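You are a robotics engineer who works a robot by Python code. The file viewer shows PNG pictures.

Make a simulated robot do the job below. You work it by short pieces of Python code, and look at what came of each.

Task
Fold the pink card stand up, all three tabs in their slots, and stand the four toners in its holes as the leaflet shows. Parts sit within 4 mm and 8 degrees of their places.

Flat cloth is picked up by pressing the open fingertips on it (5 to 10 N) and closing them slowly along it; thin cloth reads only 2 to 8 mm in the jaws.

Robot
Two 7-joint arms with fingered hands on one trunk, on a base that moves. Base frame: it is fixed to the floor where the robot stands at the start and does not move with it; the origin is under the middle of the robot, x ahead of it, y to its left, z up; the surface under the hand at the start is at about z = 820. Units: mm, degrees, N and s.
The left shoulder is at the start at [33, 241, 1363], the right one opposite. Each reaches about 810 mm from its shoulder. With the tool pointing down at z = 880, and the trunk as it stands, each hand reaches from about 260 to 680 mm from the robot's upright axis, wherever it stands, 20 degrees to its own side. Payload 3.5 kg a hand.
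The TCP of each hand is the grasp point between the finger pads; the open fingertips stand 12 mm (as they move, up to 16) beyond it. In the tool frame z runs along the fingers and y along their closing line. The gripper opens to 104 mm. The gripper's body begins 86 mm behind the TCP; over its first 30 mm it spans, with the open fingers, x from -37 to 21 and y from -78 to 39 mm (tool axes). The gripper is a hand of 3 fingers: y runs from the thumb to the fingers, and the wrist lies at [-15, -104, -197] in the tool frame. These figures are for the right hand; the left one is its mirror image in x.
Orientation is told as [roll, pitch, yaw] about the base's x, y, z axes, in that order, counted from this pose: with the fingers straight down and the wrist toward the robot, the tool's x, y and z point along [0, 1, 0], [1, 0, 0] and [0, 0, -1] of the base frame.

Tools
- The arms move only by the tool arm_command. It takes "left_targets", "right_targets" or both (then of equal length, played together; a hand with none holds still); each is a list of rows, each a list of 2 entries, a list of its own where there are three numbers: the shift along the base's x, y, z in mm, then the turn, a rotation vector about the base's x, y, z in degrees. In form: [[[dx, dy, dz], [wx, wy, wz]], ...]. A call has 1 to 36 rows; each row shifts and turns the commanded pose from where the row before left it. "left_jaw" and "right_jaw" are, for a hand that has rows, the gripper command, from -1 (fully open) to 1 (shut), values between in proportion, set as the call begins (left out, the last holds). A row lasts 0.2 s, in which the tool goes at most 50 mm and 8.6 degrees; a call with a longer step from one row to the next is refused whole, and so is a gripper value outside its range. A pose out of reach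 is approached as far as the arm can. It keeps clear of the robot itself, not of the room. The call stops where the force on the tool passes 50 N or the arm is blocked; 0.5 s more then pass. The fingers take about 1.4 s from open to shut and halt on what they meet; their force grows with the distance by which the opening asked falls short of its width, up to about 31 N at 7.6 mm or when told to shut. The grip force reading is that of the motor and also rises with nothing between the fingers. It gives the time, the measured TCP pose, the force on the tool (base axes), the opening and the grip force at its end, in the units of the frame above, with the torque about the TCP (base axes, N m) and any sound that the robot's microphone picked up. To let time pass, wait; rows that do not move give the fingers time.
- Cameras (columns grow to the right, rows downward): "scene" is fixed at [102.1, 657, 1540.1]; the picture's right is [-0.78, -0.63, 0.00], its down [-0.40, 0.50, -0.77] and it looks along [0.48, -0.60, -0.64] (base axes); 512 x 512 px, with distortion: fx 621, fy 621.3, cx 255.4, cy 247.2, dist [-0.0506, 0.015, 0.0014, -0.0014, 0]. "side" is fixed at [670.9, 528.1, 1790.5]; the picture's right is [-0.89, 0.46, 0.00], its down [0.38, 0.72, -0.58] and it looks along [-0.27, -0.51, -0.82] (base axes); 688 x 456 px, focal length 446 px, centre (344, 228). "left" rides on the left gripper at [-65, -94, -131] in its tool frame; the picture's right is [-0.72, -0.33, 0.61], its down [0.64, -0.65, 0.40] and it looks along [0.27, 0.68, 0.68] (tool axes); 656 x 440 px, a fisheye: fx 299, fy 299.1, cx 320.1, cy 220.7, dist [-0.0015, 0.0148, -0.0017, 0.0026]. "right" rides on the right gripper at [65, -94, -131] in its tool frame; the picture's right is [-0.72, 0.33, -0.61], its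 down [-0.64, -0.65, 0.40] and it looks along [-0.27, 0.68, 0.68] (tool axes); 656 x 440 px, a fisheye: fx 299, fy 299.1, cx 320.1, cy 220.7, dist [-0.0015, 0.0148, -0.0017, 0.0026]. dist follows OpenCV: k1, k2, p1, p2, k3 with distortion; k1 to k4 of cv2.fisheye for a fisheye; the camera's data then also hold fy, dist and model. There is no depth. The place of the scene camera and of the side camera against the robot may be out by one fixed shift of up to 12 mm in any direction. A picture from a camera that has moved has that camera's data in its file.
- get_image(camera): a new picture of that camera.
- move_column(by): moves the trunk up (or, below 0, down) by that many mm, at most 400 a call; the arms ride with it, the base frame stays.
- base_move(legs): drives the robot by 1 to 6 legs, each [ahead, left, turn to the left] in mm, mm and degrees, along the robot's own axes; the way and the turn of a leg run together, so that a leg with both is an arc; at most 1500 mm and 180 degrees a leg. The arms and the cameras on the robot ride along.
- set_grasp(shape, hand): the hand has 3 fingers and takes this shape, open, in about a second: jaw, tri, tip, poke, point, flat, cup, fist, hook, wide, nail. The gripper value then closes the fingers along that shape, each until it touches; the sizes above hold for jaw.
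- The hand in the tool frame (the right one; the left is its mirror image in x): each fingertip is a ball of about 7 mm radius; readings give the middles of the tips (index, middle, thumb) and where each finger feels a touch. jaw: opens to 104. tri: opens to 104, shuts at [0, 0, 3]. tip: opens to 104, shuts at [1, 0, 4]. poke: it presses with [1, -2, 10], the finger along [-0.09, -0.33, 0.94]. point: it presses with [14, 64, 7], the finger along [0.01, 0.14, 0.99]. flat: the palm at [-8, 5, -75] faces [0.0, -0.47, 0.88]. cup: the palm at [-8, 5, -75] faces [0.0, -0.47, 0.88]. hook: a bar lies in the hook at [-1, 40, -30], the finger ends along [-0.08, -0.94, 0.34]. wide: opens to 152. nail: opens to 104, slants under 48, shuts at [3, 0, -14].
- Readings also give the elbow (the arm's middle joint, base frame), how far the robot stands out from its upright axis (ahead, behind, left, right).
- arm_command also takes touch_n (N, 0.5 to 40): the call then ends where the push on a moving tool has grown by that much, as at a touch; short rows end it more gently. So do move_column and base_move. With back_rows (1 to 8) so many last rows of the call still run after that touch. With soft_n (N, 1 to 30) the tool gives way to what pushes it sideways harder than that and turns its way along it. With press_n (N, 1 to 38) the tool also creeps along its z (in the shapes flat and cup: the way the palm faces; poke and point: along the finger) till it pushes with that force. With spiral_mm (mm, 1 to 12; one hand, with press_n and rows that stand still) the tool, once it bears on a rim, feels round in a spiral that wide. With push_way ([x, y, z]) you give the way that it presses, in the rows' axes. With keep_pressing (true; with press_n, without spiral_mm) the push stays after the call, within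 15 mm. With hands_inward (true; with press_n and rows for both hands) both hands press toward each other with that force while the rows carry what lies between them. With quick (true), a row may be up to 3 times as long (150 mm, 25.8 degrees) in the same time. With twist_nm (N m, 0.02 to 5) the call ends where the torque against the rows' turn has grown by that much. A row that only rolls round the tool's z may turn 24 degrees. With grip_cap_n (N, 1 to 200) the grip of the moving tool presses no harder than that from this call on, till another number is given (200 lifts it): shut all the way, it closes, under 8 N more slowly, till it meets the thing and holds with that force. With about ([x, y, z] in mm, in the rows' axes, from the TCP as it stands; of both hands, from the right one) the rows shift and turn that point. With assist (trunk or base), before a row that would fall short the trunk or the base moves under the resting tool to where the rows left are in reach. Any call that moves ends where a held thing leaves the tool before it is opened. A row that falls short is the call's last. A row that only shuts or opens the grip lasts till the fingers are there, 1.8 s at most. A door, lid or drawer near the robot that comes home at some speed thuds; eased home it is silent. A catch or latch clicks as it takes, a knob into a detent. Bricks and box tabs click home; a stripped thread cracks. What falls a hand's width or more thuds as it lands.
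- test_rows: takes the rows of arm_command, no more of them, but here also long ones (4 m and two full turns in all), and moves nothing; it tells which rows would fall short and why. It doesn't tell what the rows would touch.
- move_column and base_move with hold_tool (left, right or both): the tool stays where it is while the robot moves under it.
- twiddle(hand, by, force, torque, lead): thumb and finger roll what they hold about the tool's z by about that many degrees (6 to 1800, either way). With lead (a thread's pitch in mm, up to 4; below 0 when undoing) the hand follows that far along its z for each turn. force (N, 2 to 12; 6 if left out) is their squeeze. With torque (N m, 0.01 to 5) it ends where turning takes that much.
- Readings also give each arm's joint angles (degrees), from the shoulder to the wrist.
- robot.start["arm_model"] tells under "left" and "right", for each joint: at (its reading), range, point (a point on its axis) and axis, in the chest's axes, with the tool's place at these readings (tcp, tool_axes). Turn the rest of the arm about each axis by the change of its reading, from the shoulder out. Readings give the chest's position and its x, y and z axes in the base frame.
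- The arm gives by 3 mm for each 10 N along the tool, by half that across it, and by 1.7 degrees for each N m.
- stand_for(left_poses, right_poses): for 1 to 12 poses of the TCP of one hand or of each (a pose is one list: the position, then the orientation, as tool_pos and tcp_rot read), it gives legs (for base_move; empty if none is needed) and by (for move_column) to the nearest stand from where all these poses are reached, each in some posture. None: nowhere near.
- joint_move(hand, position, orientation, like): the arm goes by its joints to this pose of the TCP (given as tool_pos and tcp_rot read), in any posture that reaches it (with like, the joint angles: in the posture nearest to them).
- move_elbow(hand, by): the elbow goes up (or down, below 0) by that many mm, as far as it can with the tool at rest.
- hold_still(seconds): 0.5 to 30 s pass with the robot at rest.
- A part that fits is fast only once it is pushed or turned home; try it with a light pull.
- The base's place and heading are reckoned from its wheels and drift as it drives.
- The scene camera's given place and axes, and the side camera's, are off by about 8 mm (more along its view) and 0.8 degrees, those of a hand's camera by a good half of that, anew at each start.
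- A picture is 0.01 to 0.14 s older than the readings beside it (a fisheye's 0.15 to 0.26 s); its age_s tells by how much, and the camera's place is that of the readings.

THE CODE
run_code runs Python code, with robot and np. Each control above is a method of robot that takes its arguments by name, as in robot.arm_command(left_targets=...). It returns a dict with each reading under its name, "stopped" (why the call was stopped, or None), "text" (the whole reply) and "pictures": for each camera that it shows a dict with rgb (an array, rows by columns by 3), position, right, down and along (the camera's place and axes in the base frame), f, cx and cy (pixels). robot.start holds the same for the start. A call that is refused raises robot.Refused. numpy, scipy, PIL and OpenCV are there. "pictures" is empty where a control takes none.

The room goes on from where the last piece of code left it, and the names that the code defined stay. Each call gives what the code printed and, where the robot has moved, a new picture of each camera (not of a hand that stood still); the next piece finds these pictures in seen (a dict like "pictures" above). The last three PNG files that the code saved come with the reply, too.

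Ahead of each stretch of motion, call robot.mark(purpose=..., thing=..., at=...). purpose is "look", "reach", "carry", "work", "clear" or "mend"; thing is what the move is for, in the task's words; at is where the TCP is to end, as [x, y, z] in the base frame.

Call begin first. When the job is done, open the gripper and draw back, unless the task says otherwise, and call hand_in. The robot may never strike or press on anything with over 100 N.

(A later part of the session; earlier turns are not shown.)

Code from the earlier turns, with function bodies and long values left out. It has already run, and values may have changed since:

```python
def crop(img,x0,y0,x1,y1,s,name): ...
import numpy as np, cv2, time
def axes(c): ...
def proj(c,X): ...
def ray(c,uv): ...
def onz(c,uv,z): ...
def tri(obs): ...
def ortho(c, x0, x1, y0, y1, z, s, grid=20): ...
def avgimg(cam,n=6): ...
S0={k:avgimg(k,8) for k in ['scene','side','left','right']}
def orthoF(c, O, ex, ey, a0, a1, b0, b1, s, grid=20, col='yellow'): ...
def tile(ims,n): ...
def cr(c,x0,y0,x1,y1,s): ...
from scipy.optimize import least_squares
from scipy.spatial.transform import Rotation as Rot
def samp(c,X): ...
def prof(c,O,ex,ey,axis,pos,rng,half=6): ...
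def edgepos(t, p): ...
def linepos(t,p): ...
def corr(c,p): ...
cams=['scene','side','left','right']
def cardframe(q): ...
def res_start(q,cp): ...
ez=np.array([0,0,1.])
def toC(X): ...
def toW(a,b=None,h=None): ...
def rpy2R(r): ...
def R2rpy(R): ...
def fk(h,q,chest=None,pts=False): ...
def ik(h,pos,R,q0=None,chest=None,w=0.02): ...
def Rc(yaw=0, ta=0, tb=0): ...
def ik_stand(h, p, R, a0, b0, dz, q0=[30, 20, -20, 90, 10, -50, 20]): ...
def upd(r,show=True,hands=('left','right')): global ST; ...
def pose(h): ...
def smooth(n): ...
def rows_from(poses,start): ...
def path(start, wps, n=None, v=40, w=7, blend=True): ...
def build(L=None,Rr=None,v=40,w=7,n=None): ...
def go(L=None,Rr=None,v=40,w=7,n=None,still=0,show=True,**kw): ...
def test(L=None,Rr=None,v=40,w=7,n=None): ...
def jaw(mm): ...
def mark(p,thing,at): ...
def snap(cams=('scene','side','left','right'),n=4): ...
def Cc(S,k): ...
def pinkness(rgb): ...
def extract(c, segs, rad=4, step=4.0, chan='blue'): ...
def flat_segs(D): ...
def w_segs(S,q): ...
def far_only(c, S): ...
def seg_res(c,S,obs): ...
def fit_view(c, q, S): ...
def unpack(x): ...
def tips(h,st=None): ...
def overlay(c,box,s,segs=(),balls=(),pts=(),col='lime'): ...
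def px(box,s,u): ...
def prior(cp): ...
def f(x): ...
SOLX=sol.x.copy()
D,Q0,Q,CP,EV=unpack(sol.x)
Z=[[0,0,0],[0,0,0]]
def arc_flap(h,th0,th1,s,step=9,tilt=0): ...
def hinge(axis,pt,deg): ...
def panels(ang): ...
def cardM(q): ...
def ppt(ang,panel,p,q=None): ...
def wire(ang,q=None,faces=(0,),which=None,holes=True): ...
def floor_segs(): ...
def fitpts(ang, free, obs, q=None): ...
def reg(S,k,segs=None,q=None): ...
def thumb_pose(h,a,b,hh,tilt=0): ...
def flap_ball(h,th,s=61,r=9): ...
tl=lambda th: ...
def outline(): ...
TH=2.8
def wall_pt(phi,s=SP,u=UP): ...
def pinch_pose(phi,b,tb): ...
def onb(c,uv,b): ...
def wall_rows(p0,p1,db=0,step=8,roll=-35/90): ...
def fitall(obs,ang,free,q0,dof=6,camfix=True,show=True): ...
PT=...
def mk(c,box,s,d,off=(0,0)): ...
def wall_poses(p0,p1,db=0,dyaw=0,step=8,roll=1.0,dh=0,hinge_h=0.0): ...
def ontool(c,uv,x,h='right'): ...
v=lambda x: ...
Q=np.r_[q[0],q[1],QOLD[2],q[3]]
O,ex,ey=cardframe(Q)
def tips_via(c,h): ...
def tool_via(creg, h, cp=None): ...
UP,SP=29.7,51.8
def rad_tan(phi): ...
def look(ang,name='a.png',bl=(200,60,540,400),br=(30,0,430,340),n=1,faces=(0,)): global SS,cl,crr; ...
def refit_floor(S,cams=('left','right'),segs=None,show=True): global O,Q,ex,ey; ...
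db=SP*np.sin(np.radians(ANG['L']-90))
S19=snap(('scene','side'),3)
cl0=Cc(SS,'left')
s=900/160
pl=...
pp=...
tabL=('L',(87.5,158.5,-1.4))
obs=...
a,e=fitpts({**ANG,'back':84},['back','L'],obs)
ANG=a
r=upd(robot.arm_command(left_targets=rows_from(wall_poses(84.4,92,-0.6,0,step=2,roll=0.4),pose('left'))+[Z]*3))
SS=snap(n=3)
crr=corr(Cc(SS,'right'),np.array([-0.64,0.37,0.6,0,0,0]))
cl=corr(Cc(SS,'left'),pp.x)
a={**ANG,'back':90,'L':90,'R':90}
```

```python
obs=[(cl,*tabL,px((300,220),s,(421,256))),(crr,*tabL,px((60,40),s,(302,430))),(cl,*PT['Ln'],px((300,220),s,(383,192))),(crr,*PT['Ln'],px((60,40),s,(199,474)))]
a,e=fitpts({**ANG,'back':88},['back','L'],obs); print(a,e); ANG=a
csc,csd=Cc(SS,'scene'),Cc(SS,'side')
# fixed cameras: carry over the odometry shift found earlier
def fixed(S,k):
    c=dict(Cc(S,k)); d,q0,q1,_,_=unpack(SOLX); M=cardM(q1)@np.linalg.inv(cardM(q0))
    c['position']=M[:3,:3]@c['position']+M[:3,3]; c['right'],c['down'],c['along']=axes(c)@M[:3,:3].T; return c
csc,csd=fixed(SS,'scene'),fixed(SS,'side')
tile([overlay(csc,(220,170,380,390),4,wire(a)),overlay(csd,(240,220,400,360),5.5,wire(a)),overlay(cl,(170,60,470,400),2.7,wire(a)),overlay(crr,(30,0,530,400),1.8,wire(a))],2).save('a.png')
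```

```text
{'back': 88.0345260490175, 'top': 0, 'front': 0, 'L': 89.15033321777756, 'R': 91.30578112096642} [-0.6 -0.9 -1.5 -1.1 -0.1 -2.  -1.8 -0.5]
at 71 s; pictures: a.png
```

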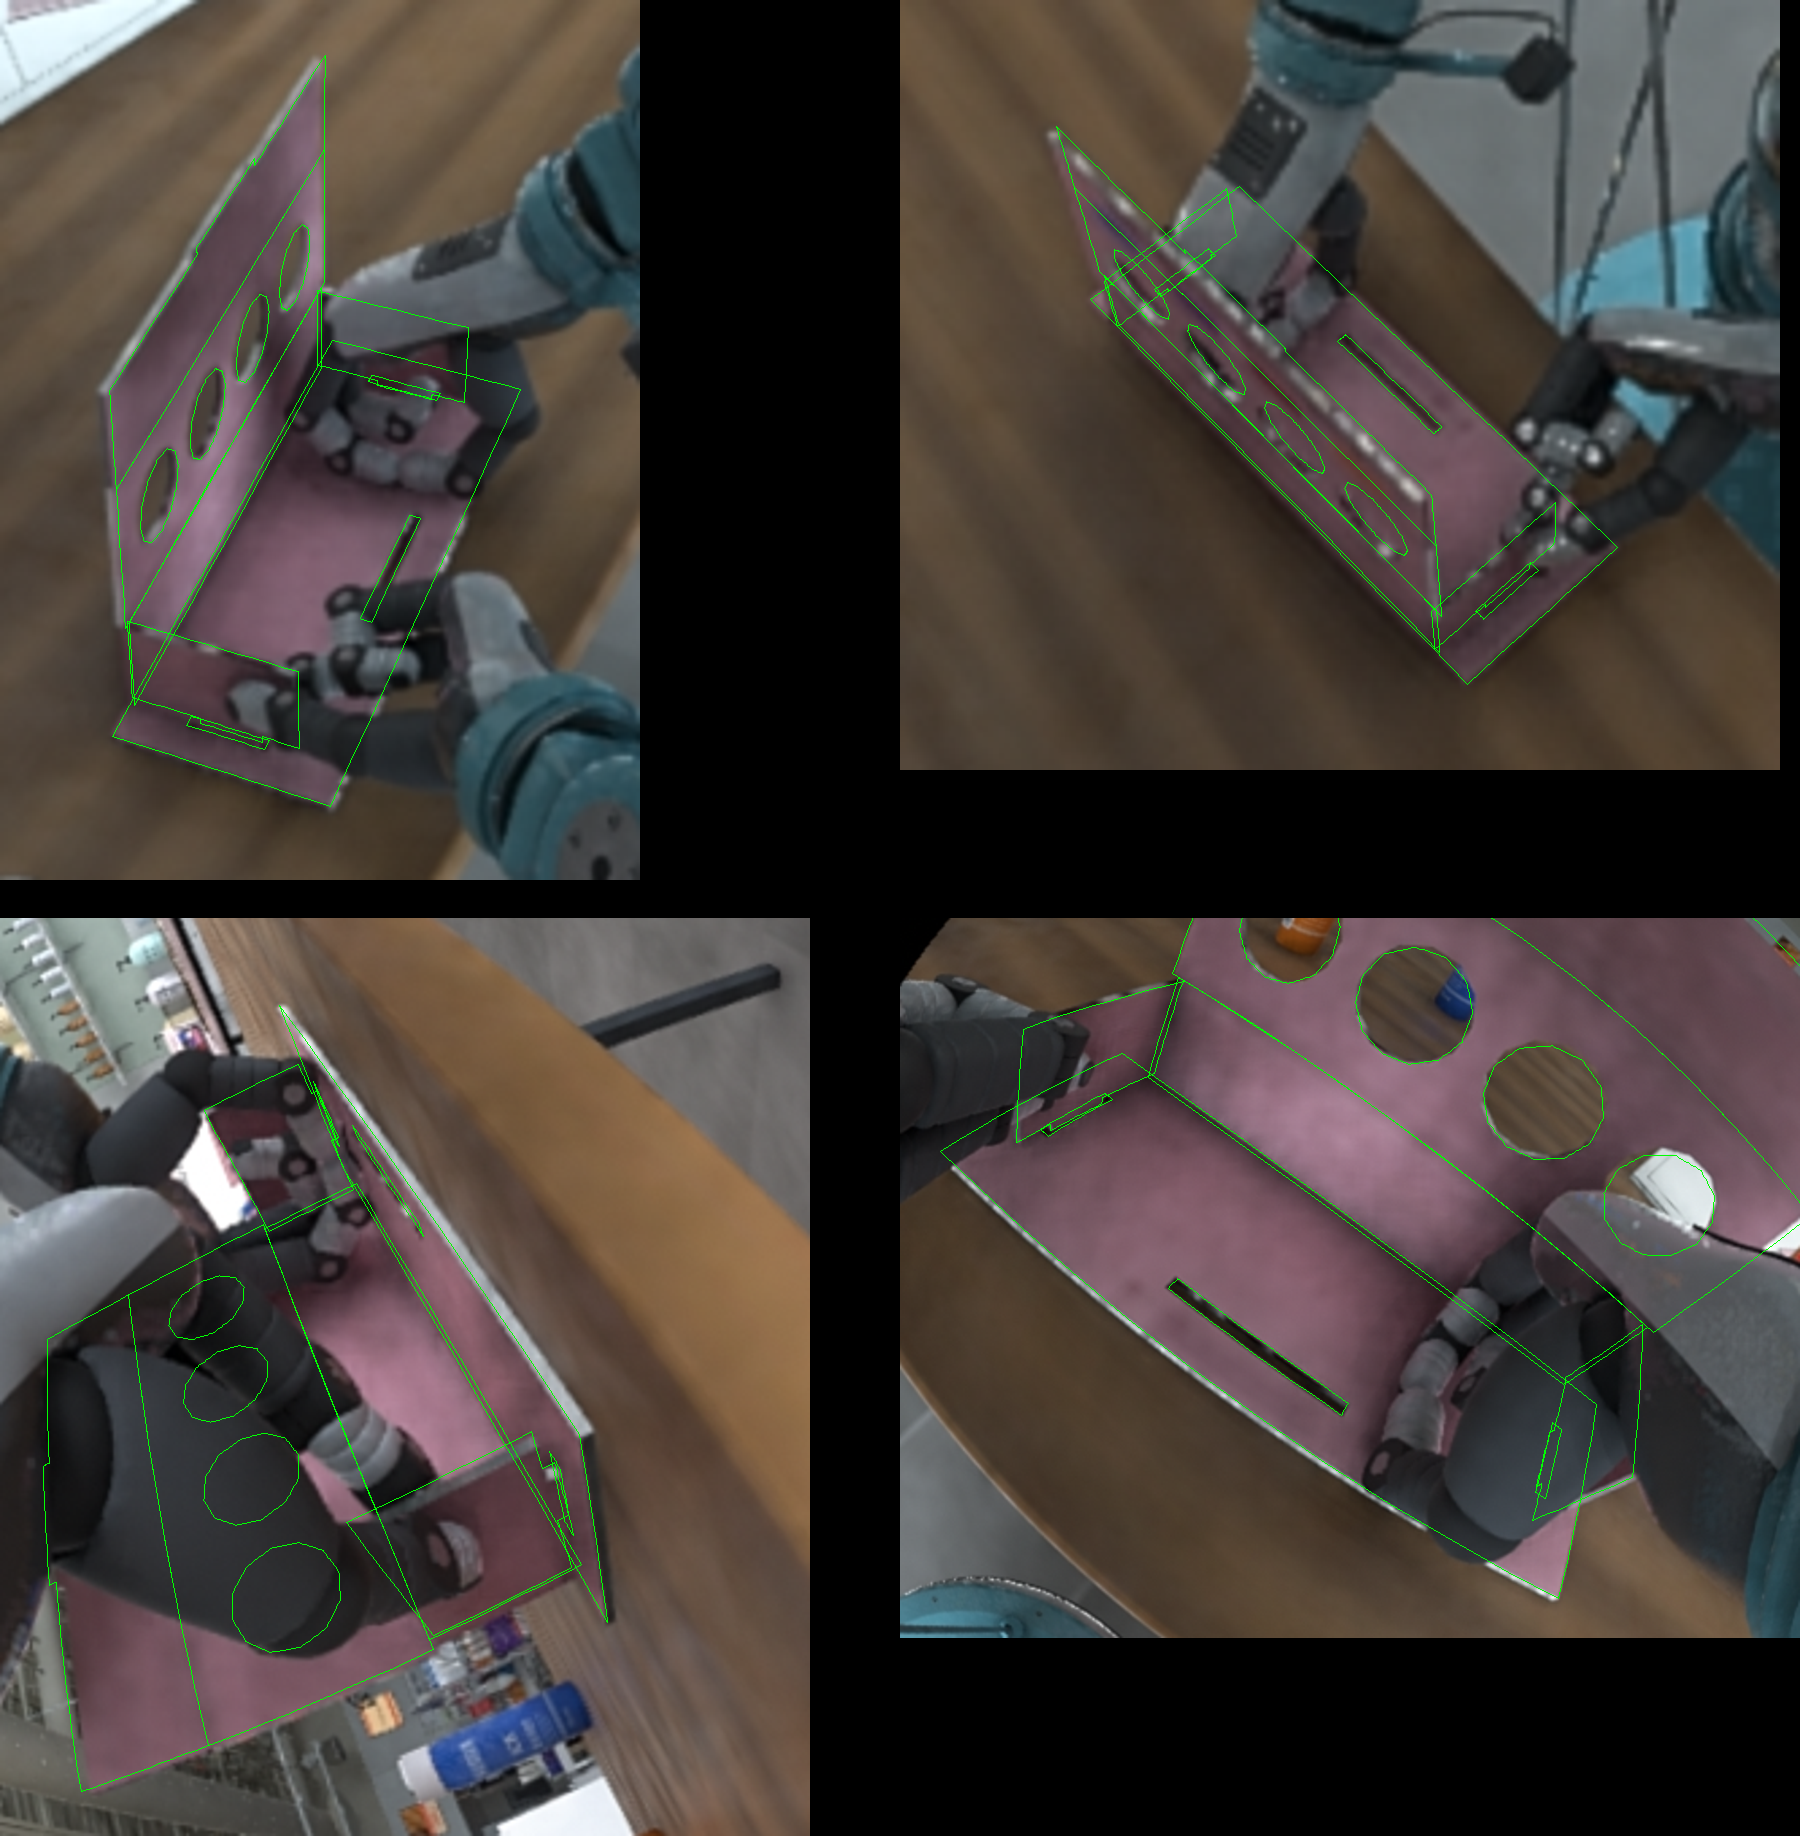

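```python
r=upd(robot.arm_command(left_targets=[[v(-1.2*ez-0.2*ex-0.3*ey),[0,0,0]]]*2+[Z]*3,left_jaw=1,grip_cap_n=24)); rad_tan(90)
S20=snap(('left','right'),3)
tile([cr(SS['right'],60,40,220,200,s),cr(S20['right'],60,40,220,200,s),cr(SS['left'],300,220,460,380,s),cr(S20['left'],300,220,460,380,s)],2).save('a.png')
```

```text
t 72.4 stopped: None
  left C [ 31.8 101.9  29.7] rot [64.8, 1.0, -75.3] F [ 3.3  2.1 12.4] gap 0.0 grip 24.0 tips [[-1.7, 3.2, 4.0], [9.5, -2.0, -58.0], [0.0, -9.1, 3.0]]
  right C [ 31.4 -49.4 -10.6] rot [8.5, -0.7, 17.0] F [-3.2 -1.3 22.3] gap 7.4 grip 0.9 tips [[4.6, 5.9, -17.9], [-8.4, -4.0, -49.2], [2.9, -8.3, -18.4]]
   left_mean force : [3.21, 3.53, 11.8]
   left_touch : [[-1.7, -1.1, 3.8], None, [-0.1, -4.2, 3.1]]
   right_mean force : [-1.47, -2.34, 23.24]
   right_still pressing with : 24
   right_touch : [[1.0, 22.6, -12.7], None, [-0.7, -9.9, -11.9]]
   left joints allow a turn about the tool's z of : [120.0, -70.0]
on the hand: radial out 2.4 against the fold 12.3 b 2.5 torque [-0.02 -0.1  -0.04]
at 72 s; pictures: scene, side, a.png
```

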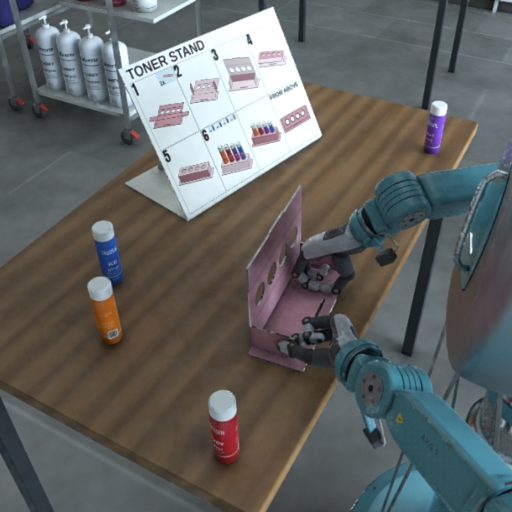

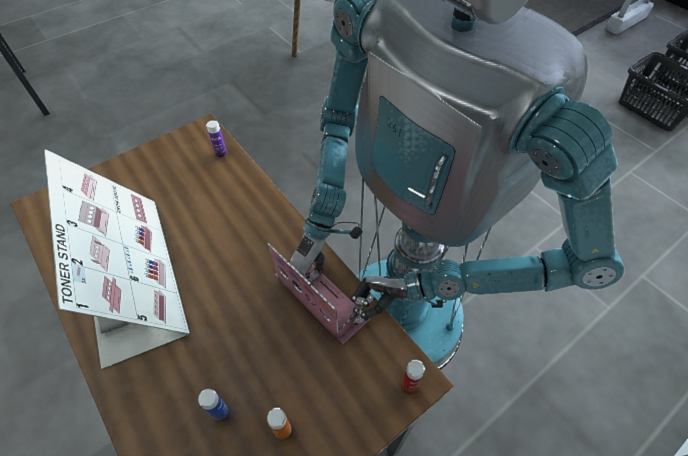

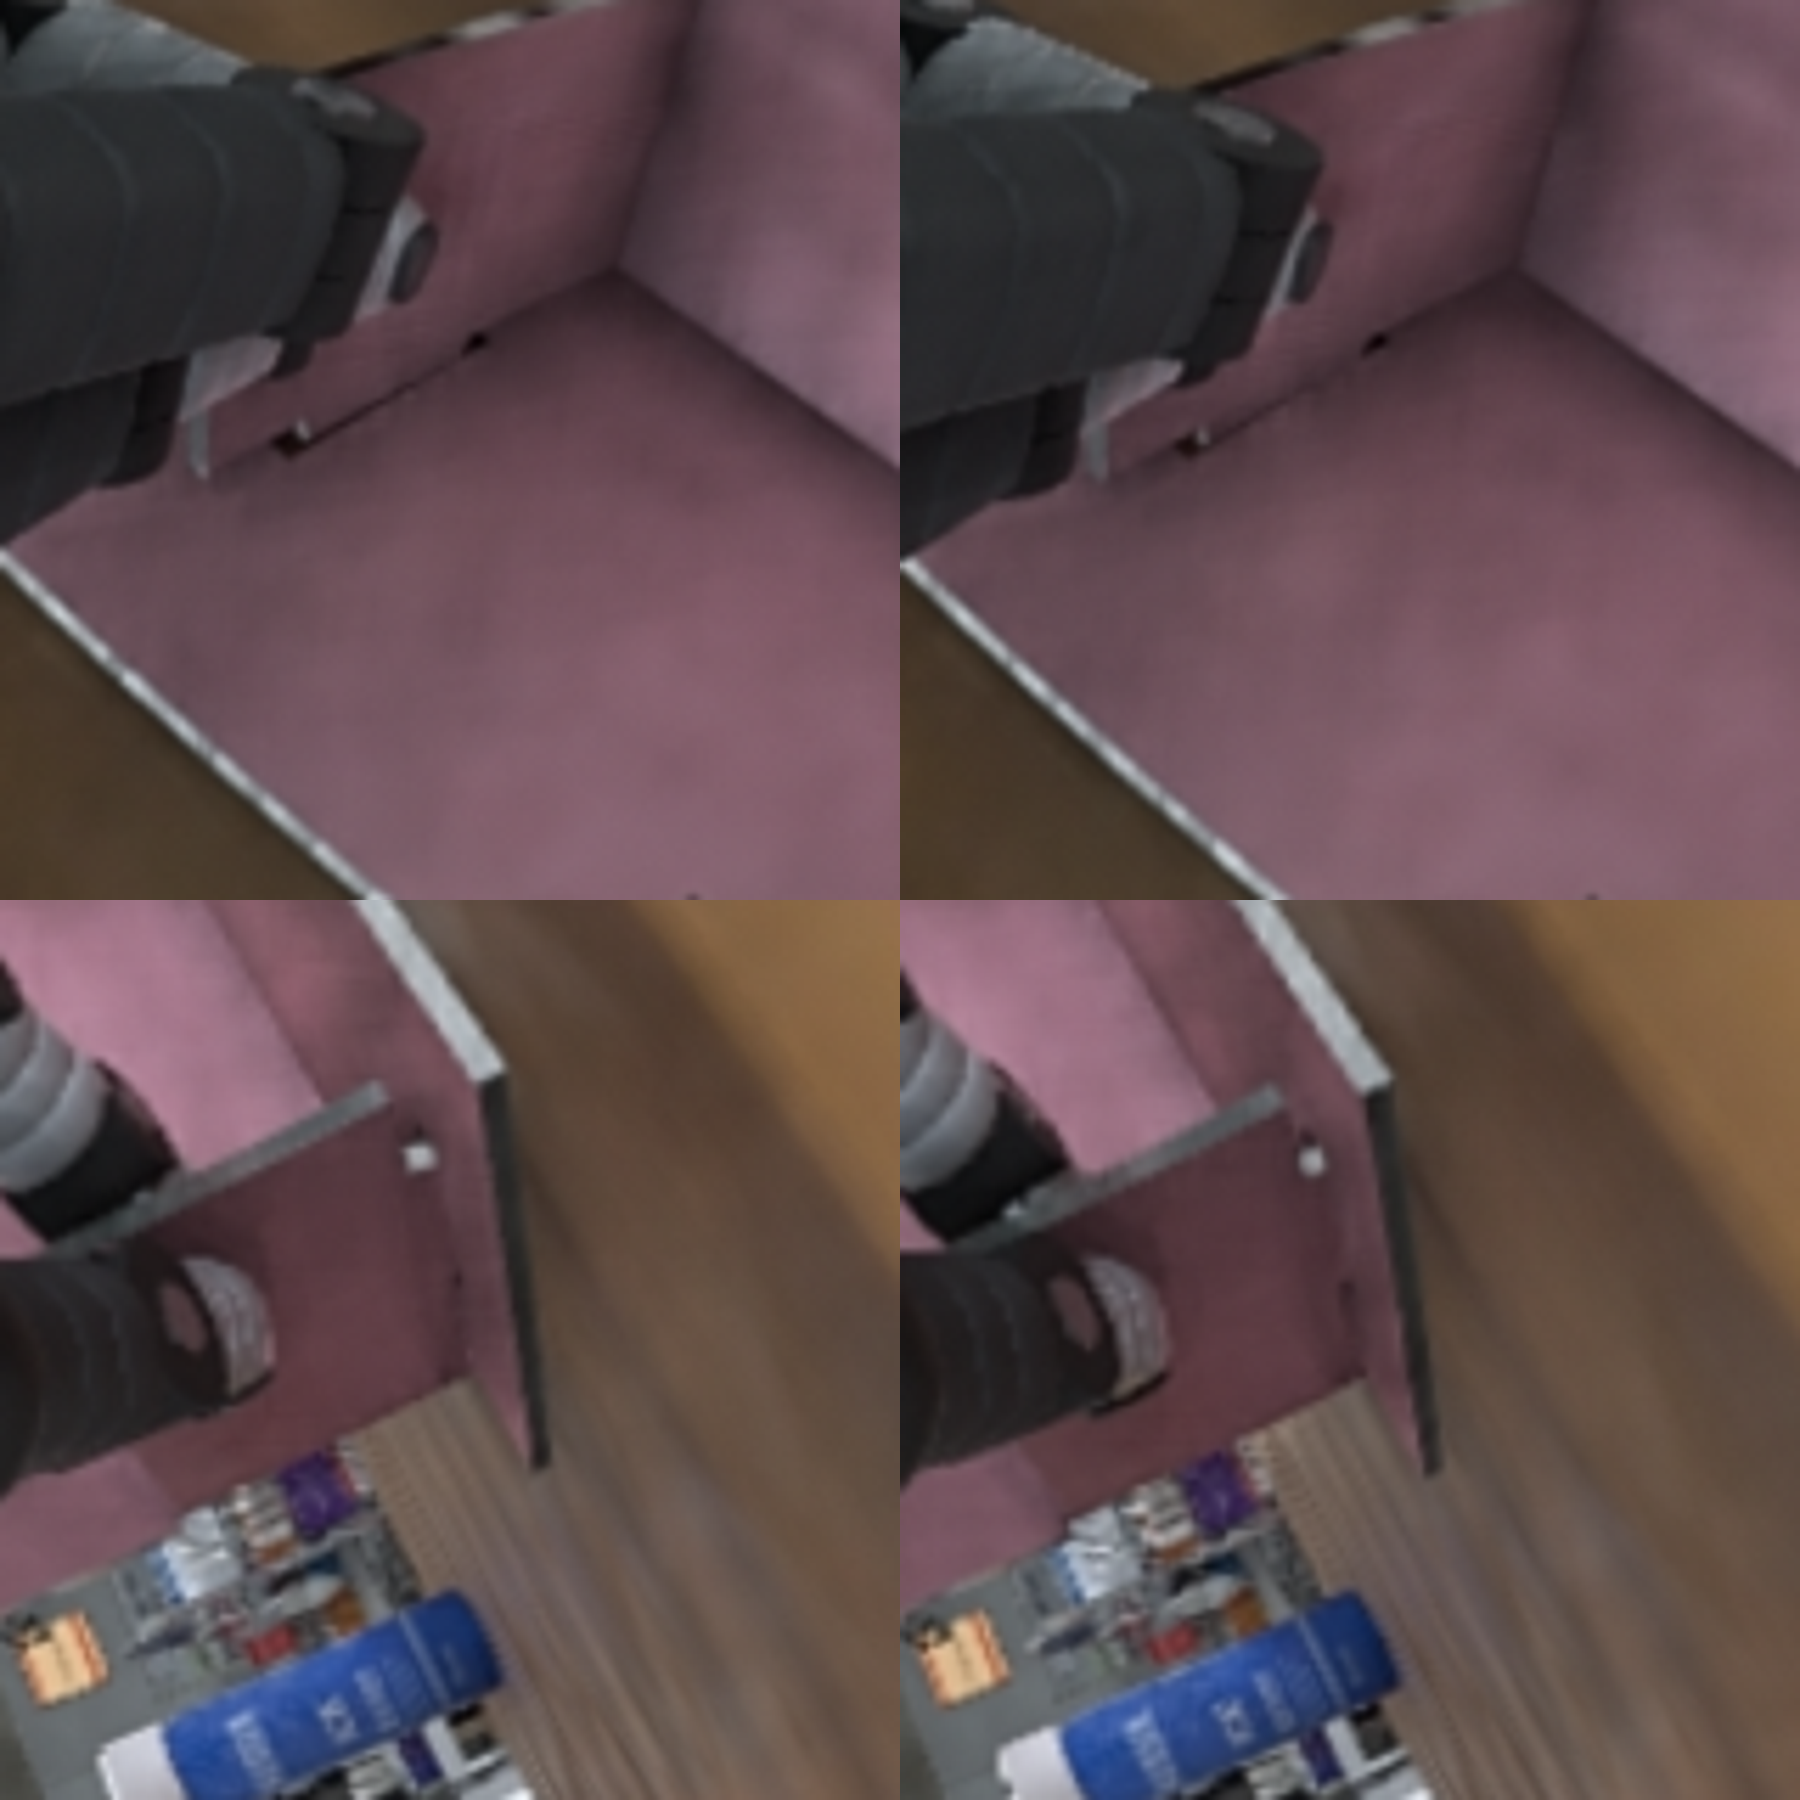

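```python
r=upd(robot.arm_command(left_targets=[[v(-1.1*ez-0.4*ex+0.1*ey),[0,0,0]]]*2+[Z]*3)); rad_tan(90)
S21=snap(('left','right'),3)
tile([cr(S20['right'],60,40,220,200,s),cr(S21['right'],60,40,220,200,s),cr(S20['left'],300,220,460,380,s),cr(S21['left'],300,220,460,380,s)],2).save('a.png')
```

```text
t 73.5 stopped: None
  left C [ 30.5 102.9  29.3] rot [65.0, 1.0, -75.3] F [ 2.9  3.5 12.5] gap 0.0 grip 24.0 tips [[-1.7, 3.2, 4.0], [9.5, -2.0, -58.0], [0.0, -9.1, 3.0]]
  right C [ 31.4 -49.4 -10.6] rot [8.5, -0.7, 17.0] F [-2.2 -1.4 22.6] gap 7.4 grip 0.5 tips [[4.6, 5.9, -17.9], [-8.4, -4.0, -49.2], [2.9, -8.3, -18.4]]
   left_mean force : [2.83, 3.4, 12.69]
   left_touch : [[-1.3, -0.1, 4.0], None, [-0.1, -3.9, 2.9]]
   right_mean force : [-1.48, -1.87, 22.78]
   right_still pressing with : 24
   right_touch : [[1.3, 23.6, -12.3], None, [-1.3, -8.6, -11.8]]
   left joints allow a turn about the tool's z of : [120.0, -70.0]
on the hand: radial out 3.1 against the fold 12.8 b 2.5 torque [ 0.04 -0.12 -0.01]
at 74 s; pictures: scene, side, a.png
```

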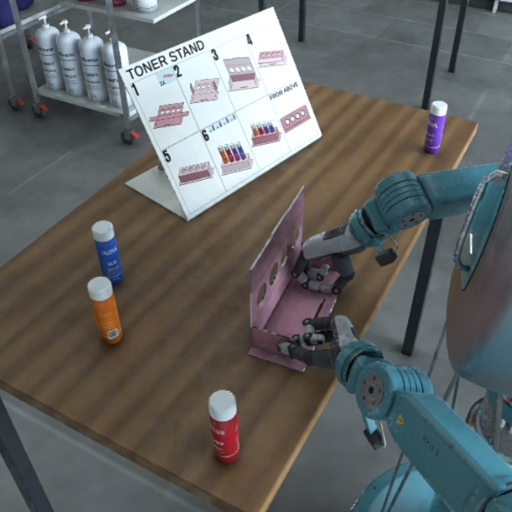

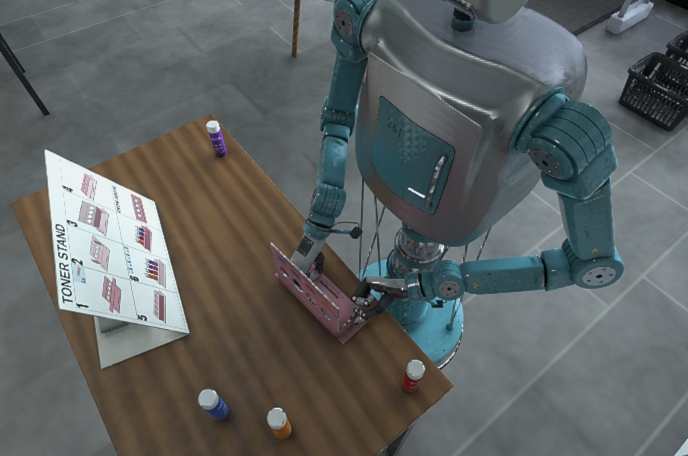

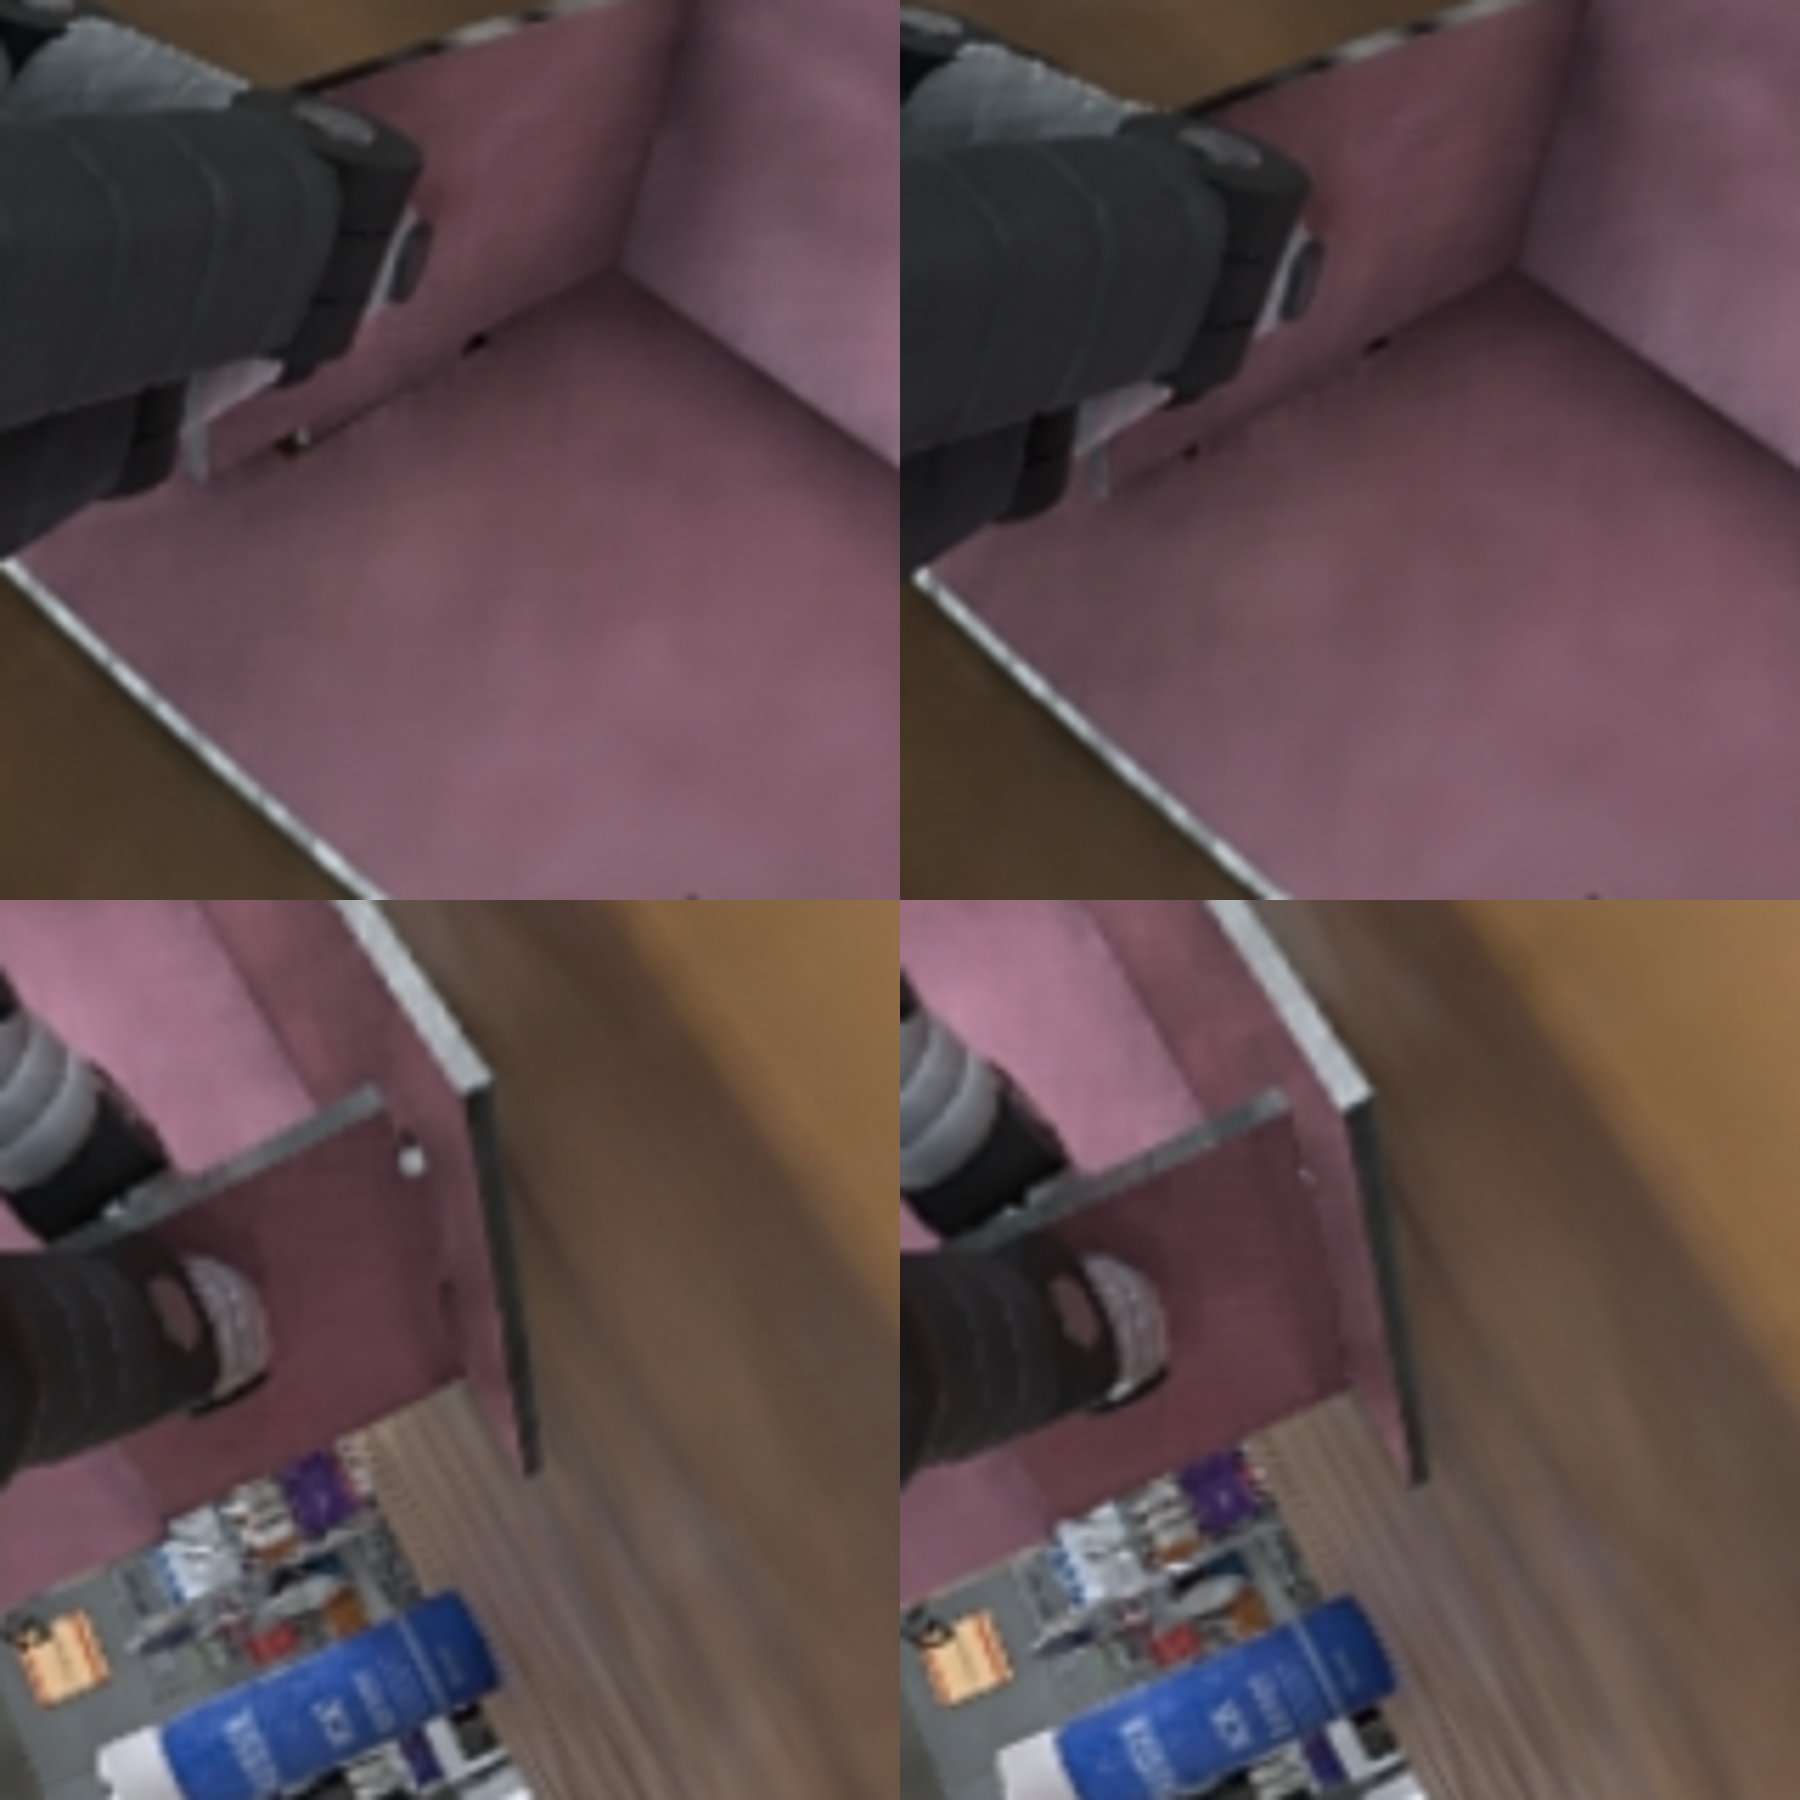

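```python
ANG=dict(back=90.3,top=0,front=0,L=90,R=90)
d_,q0_,q1_,_,_=unpack(SOLX); M01=cardM(q1_)@np.linalg.inv(cardM(q0_))
c00={k:corr(S0[k],CP[k]) for k in cams}
TON={}
for n,ob in {'blue':[('scene',(101.6,226.1)),('side',(206.8,398.2)),('right',(159.4,44.9))],'orange':[('scene',(98.6,283.2)),('side',(276,417.9)),('right',(90.9,34.9))],
  'red':[('scene',(221.4,399.5)),('side',(415.4,368.2))],'purple':[('scene',(439.1,104.9)),('side',(212.1,123.7)),('right',(401,382))]}.items():
    X,_=tri([(c00[k],np.array(uv)) for k,uv in ob]); TON[n]=M01[:3,:3]@X+M01[:3,3]; print(n,np.round(TON[n],1),np.round(toC(TON[n]),1))
TE=[M01[:3,:3]@onz(c00['side'],uv,819.5)[0]+M01[:3,3] for uv in[(452,386),(211,114)]]; print(np.round(toC(np.array(TE))))
def hand_balls(h,g,shape='jaw'):
    t=g/2+7.7; B=[]
    def chain(P):
        for (p,r),(p2,r2) in zip(P,P[1:]):
            for f in(0,.33,.67): B.append((np.array(p)*(1-f)+np.array(p2)*f,r*(1-f)+r2*f))
        B.append((np.array(P[-1][0],float),P[-1][1]))
    pip=31+0.58*t if t>20 else 30+0.6*t
    xi=1 if shape=='tip' else 6
    chain([((xi,t,4),7),((xi+1,(t+pip)/2+1,-15),8),((7,pip,-37),8.5),((7,31,-82),10)])
    if shape=='tip': chain([((-9,-4,-47),7),((-9,7,-31),8),((-9,36,-29),8.5),((-10,31,-80),10)])
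    else: chain([((-11,t,4),7),((-11,(t+pip)/2+1,-15),8),((-11,pip,-37),8.5),((-11,31,-82),10)])
    chain([((0,-t,3),8),((0,-t*.8-16,-18),9.3),((0,-t*.5-30,-48),12),((0,-48,-85),22)])
    chain([((-3,12,-97),25),((-5,-30,-120),30),((-12,-70,-155),42),((-15,-104,-197),50)])
    chain([((65,-94,-131),20),((20,-90,-160),10)])
    P=np.array([b[0] for b in B]); 
    if h=='left': P=P*[-1,1,1]
    return P,np.array([b[1] for b in B])
def clear(h,ps,g,shape,ang,toners=None,skip=()):
    P,r=hand_balls(h,g,shape); X=ps[0]+P@ps[1].T; out={}
    for n,pl in outline().items():
        if n in skip: continue
        M=np.linalg.inv(cardM(Q)@panels(ang)[n]); Y=X@M[:3,:3].T+M[:3,3]; pl=np.array(pl); lo=np.r_[pl.min(0),-TH]; hi=np.r_[pl.max(0),0]
        d=np.linalg.norm(np.maximum(np.maximum(lo-Y,Y-hi),0),axis=1)-r; out[n]=d.min()
    for n,Tn in (TON if toners is None else toners).items():
        d=np.hypot(np.maximum(np.linalg.norm(X[:,:2]-Tn[:2],axis=1)-16,0),np.maximum(X[:,2]-Tn[2],0))-r; out[n]=d.min()
    e=TE[0]-TE[1]; e/=np.linalg.norm(e); nn=np.array([e[1],-e[0],0]); 
    out['table']=(np.hypot(np.maximum(-(X-TE[0])@nn,0),np.maximum(X[:,2]-819.7,0))-r).min()
    return out
def report(h,W,g,shape,ang,lim=12,**k):
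    for i,ps in enumerate(W):
        o=clear(h,ps,g[i] if np.ndim(g) else g,shape,ang[i] if isinstance(ang,list) else ang,**k); print(i,np.round(toC(ps[0])),{n:round(float(x),1) for n,x in o.items() if x<lim})
def tip_pose(a,b,hh,R,off=(0,0,3.5)): return (toW(a,b,hh)-R@np.array(off,float),R)
p,R=pose('left'); Rm=Rc(0,-30)
def slerp(Ra,Rb,f): return Rot.from_rotvec(f*Rot.from_matrix(Rb@Ra.T).as_rotvec()).as_matrix()@Ra
Lw=[(p+32*ez-12*ex,slerp(R,Rm,.08)),(toW(12,125,66),slerp(R,Rm,.55)),(toW(40,131,42),slerp(R,Rm,.93)),tip_pose(52,119,14,Rm)]
W=path(pose('left'),Lw,None,25,8); report('left',W,30,'tip',ANG); test(Lw,None,25,8)
```

```text
blue [783.8 210.4 934. ] [369.4  57.  111.7]
orange [684.5 300.9 933.7] [298.6 171.2 111.4]
red [412.  342.2 933.4] [ 47.8 285.3 111.1]
purple [ 542.5 -510.1  933.1] [ -59.6 -570.1  110.8]
[[ -19.  350.   -3.]
 [-136. -735.   -3.]]
0 [ 26. 103.  40.] {'L': 11.1}
1 [ 21. 103.  54.] {}
2 [ 18. 104.  62.] {}
3 [ 17. 107.  62.] {}
4 [ 17. 109.  63.] {}
5 [ 16. 112.  63.] {}
6 [ 15. 115.  64.] {}
7 [ 14. 118.  64.] {}
8 [ 13. 121.  65.] {}
9 [ 12. 124.  66.] {}
10 [ 16. 126.  63.] {}
11 [ 20. 127.  59.] {}
12 [ 25. 128.  55.] {'L': 11.3}
13 [ 29. 129.  51.] {'L': 9.9}
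14 [ 33. 130.  48.] {'L': 10.0}
15 [ 37. 130.  44.] {'L': 11.3}
16 [ 41. 130.  40.] {}
17 [ 47. 125.  27.] {'L': 7.8}
18 [ 52. 121.  17.] {'floor': 6.4, 'back': 9.4, 'L': 4.3, 'table': 9.0}
every row is in reach
left fingertips at the last pose, as now bent (base frame): [[464.0, 182.0, 829.0], [448.0, 221.0, 877.0], [452.0, 181.0, 829.0]]
at 74 s; pictures: scene, side
```

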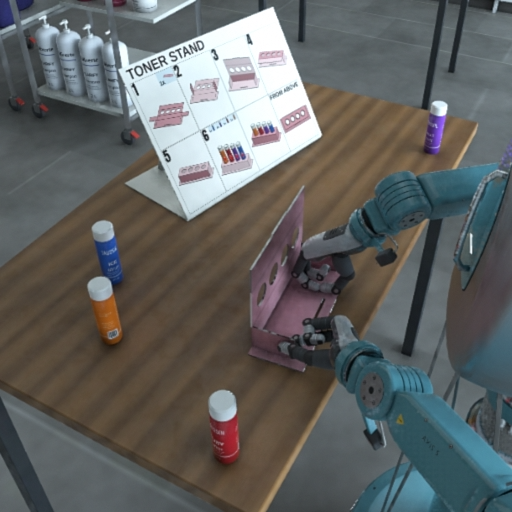

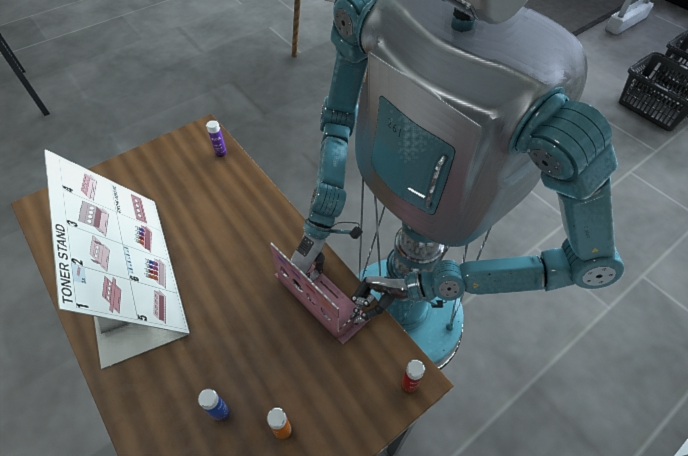

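```python
mark('reach','left margin of the stand\'s floor, to hold it',Lw[-1][0])
rows=[[v(2.5*ez),[0,0,0]],Z]+rows_from(W,pose('left'))
r=upd(robot.arm_command(left_targets=rows,left_jaw=jaw(32),grip_cap_n=200))
print(np.round(toC(tips('left')),1))
SS=snap(n=2)
cl=Cc(SS,'left'); crr=corr(Cc(SS,'right'),np.array([-0.64,0.37,0.6,0,0,0])); B=[(x,7) for x in tips('left')]
tile([overlay(cl,(260,180,500,400),3.7,wire(ANG),B),overlay(crr,(30,0,270,220),3.7,wire(ANG),B),overlay(fixed(SS,'scene'),(220,170,380,390),3.7,wire(ANG),B)],2).save('a.png')
```

```text
t 78.9 stopped: None
  left C [ 50.3 122.8  13.8] rot [-30.9, -0.1, 15.7] F [-1.1  1.6  5.6] gap 31.8 grip 0.1 tips [[-0.1, 23.8, 4.3], [7.9, -4.0, -46.9], [0.4, -24.4, 3.4]]
  right C [ 31.6 -49.3 -10.6] rot [8.6, -0.8, 17.0] F [-1.8 -2.5 24.8] gap 7.5 grip 0.7 tips [[4.6, 5.9, -17.9], [-8.4, -4.0, -49.2], [2.9, -8.3, -18.4]]
   left_touch : [None, None, [5.1, -25.9, 12.4]]
   right_still pressing with : 24
   right_touch : [[1.0, 22.8, -11.9], None, [-1.7, -9.1, -12.4]]
   left joints allow a turn about the tool's z of : [30.0, -20.0]
[[ 74.1 120.4  10.2]
 [ 46.4 153.6  50. ]
 [ 25.9 121.4  10.6]]
at 79 s; pictures: scene, left, side, a.png
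```

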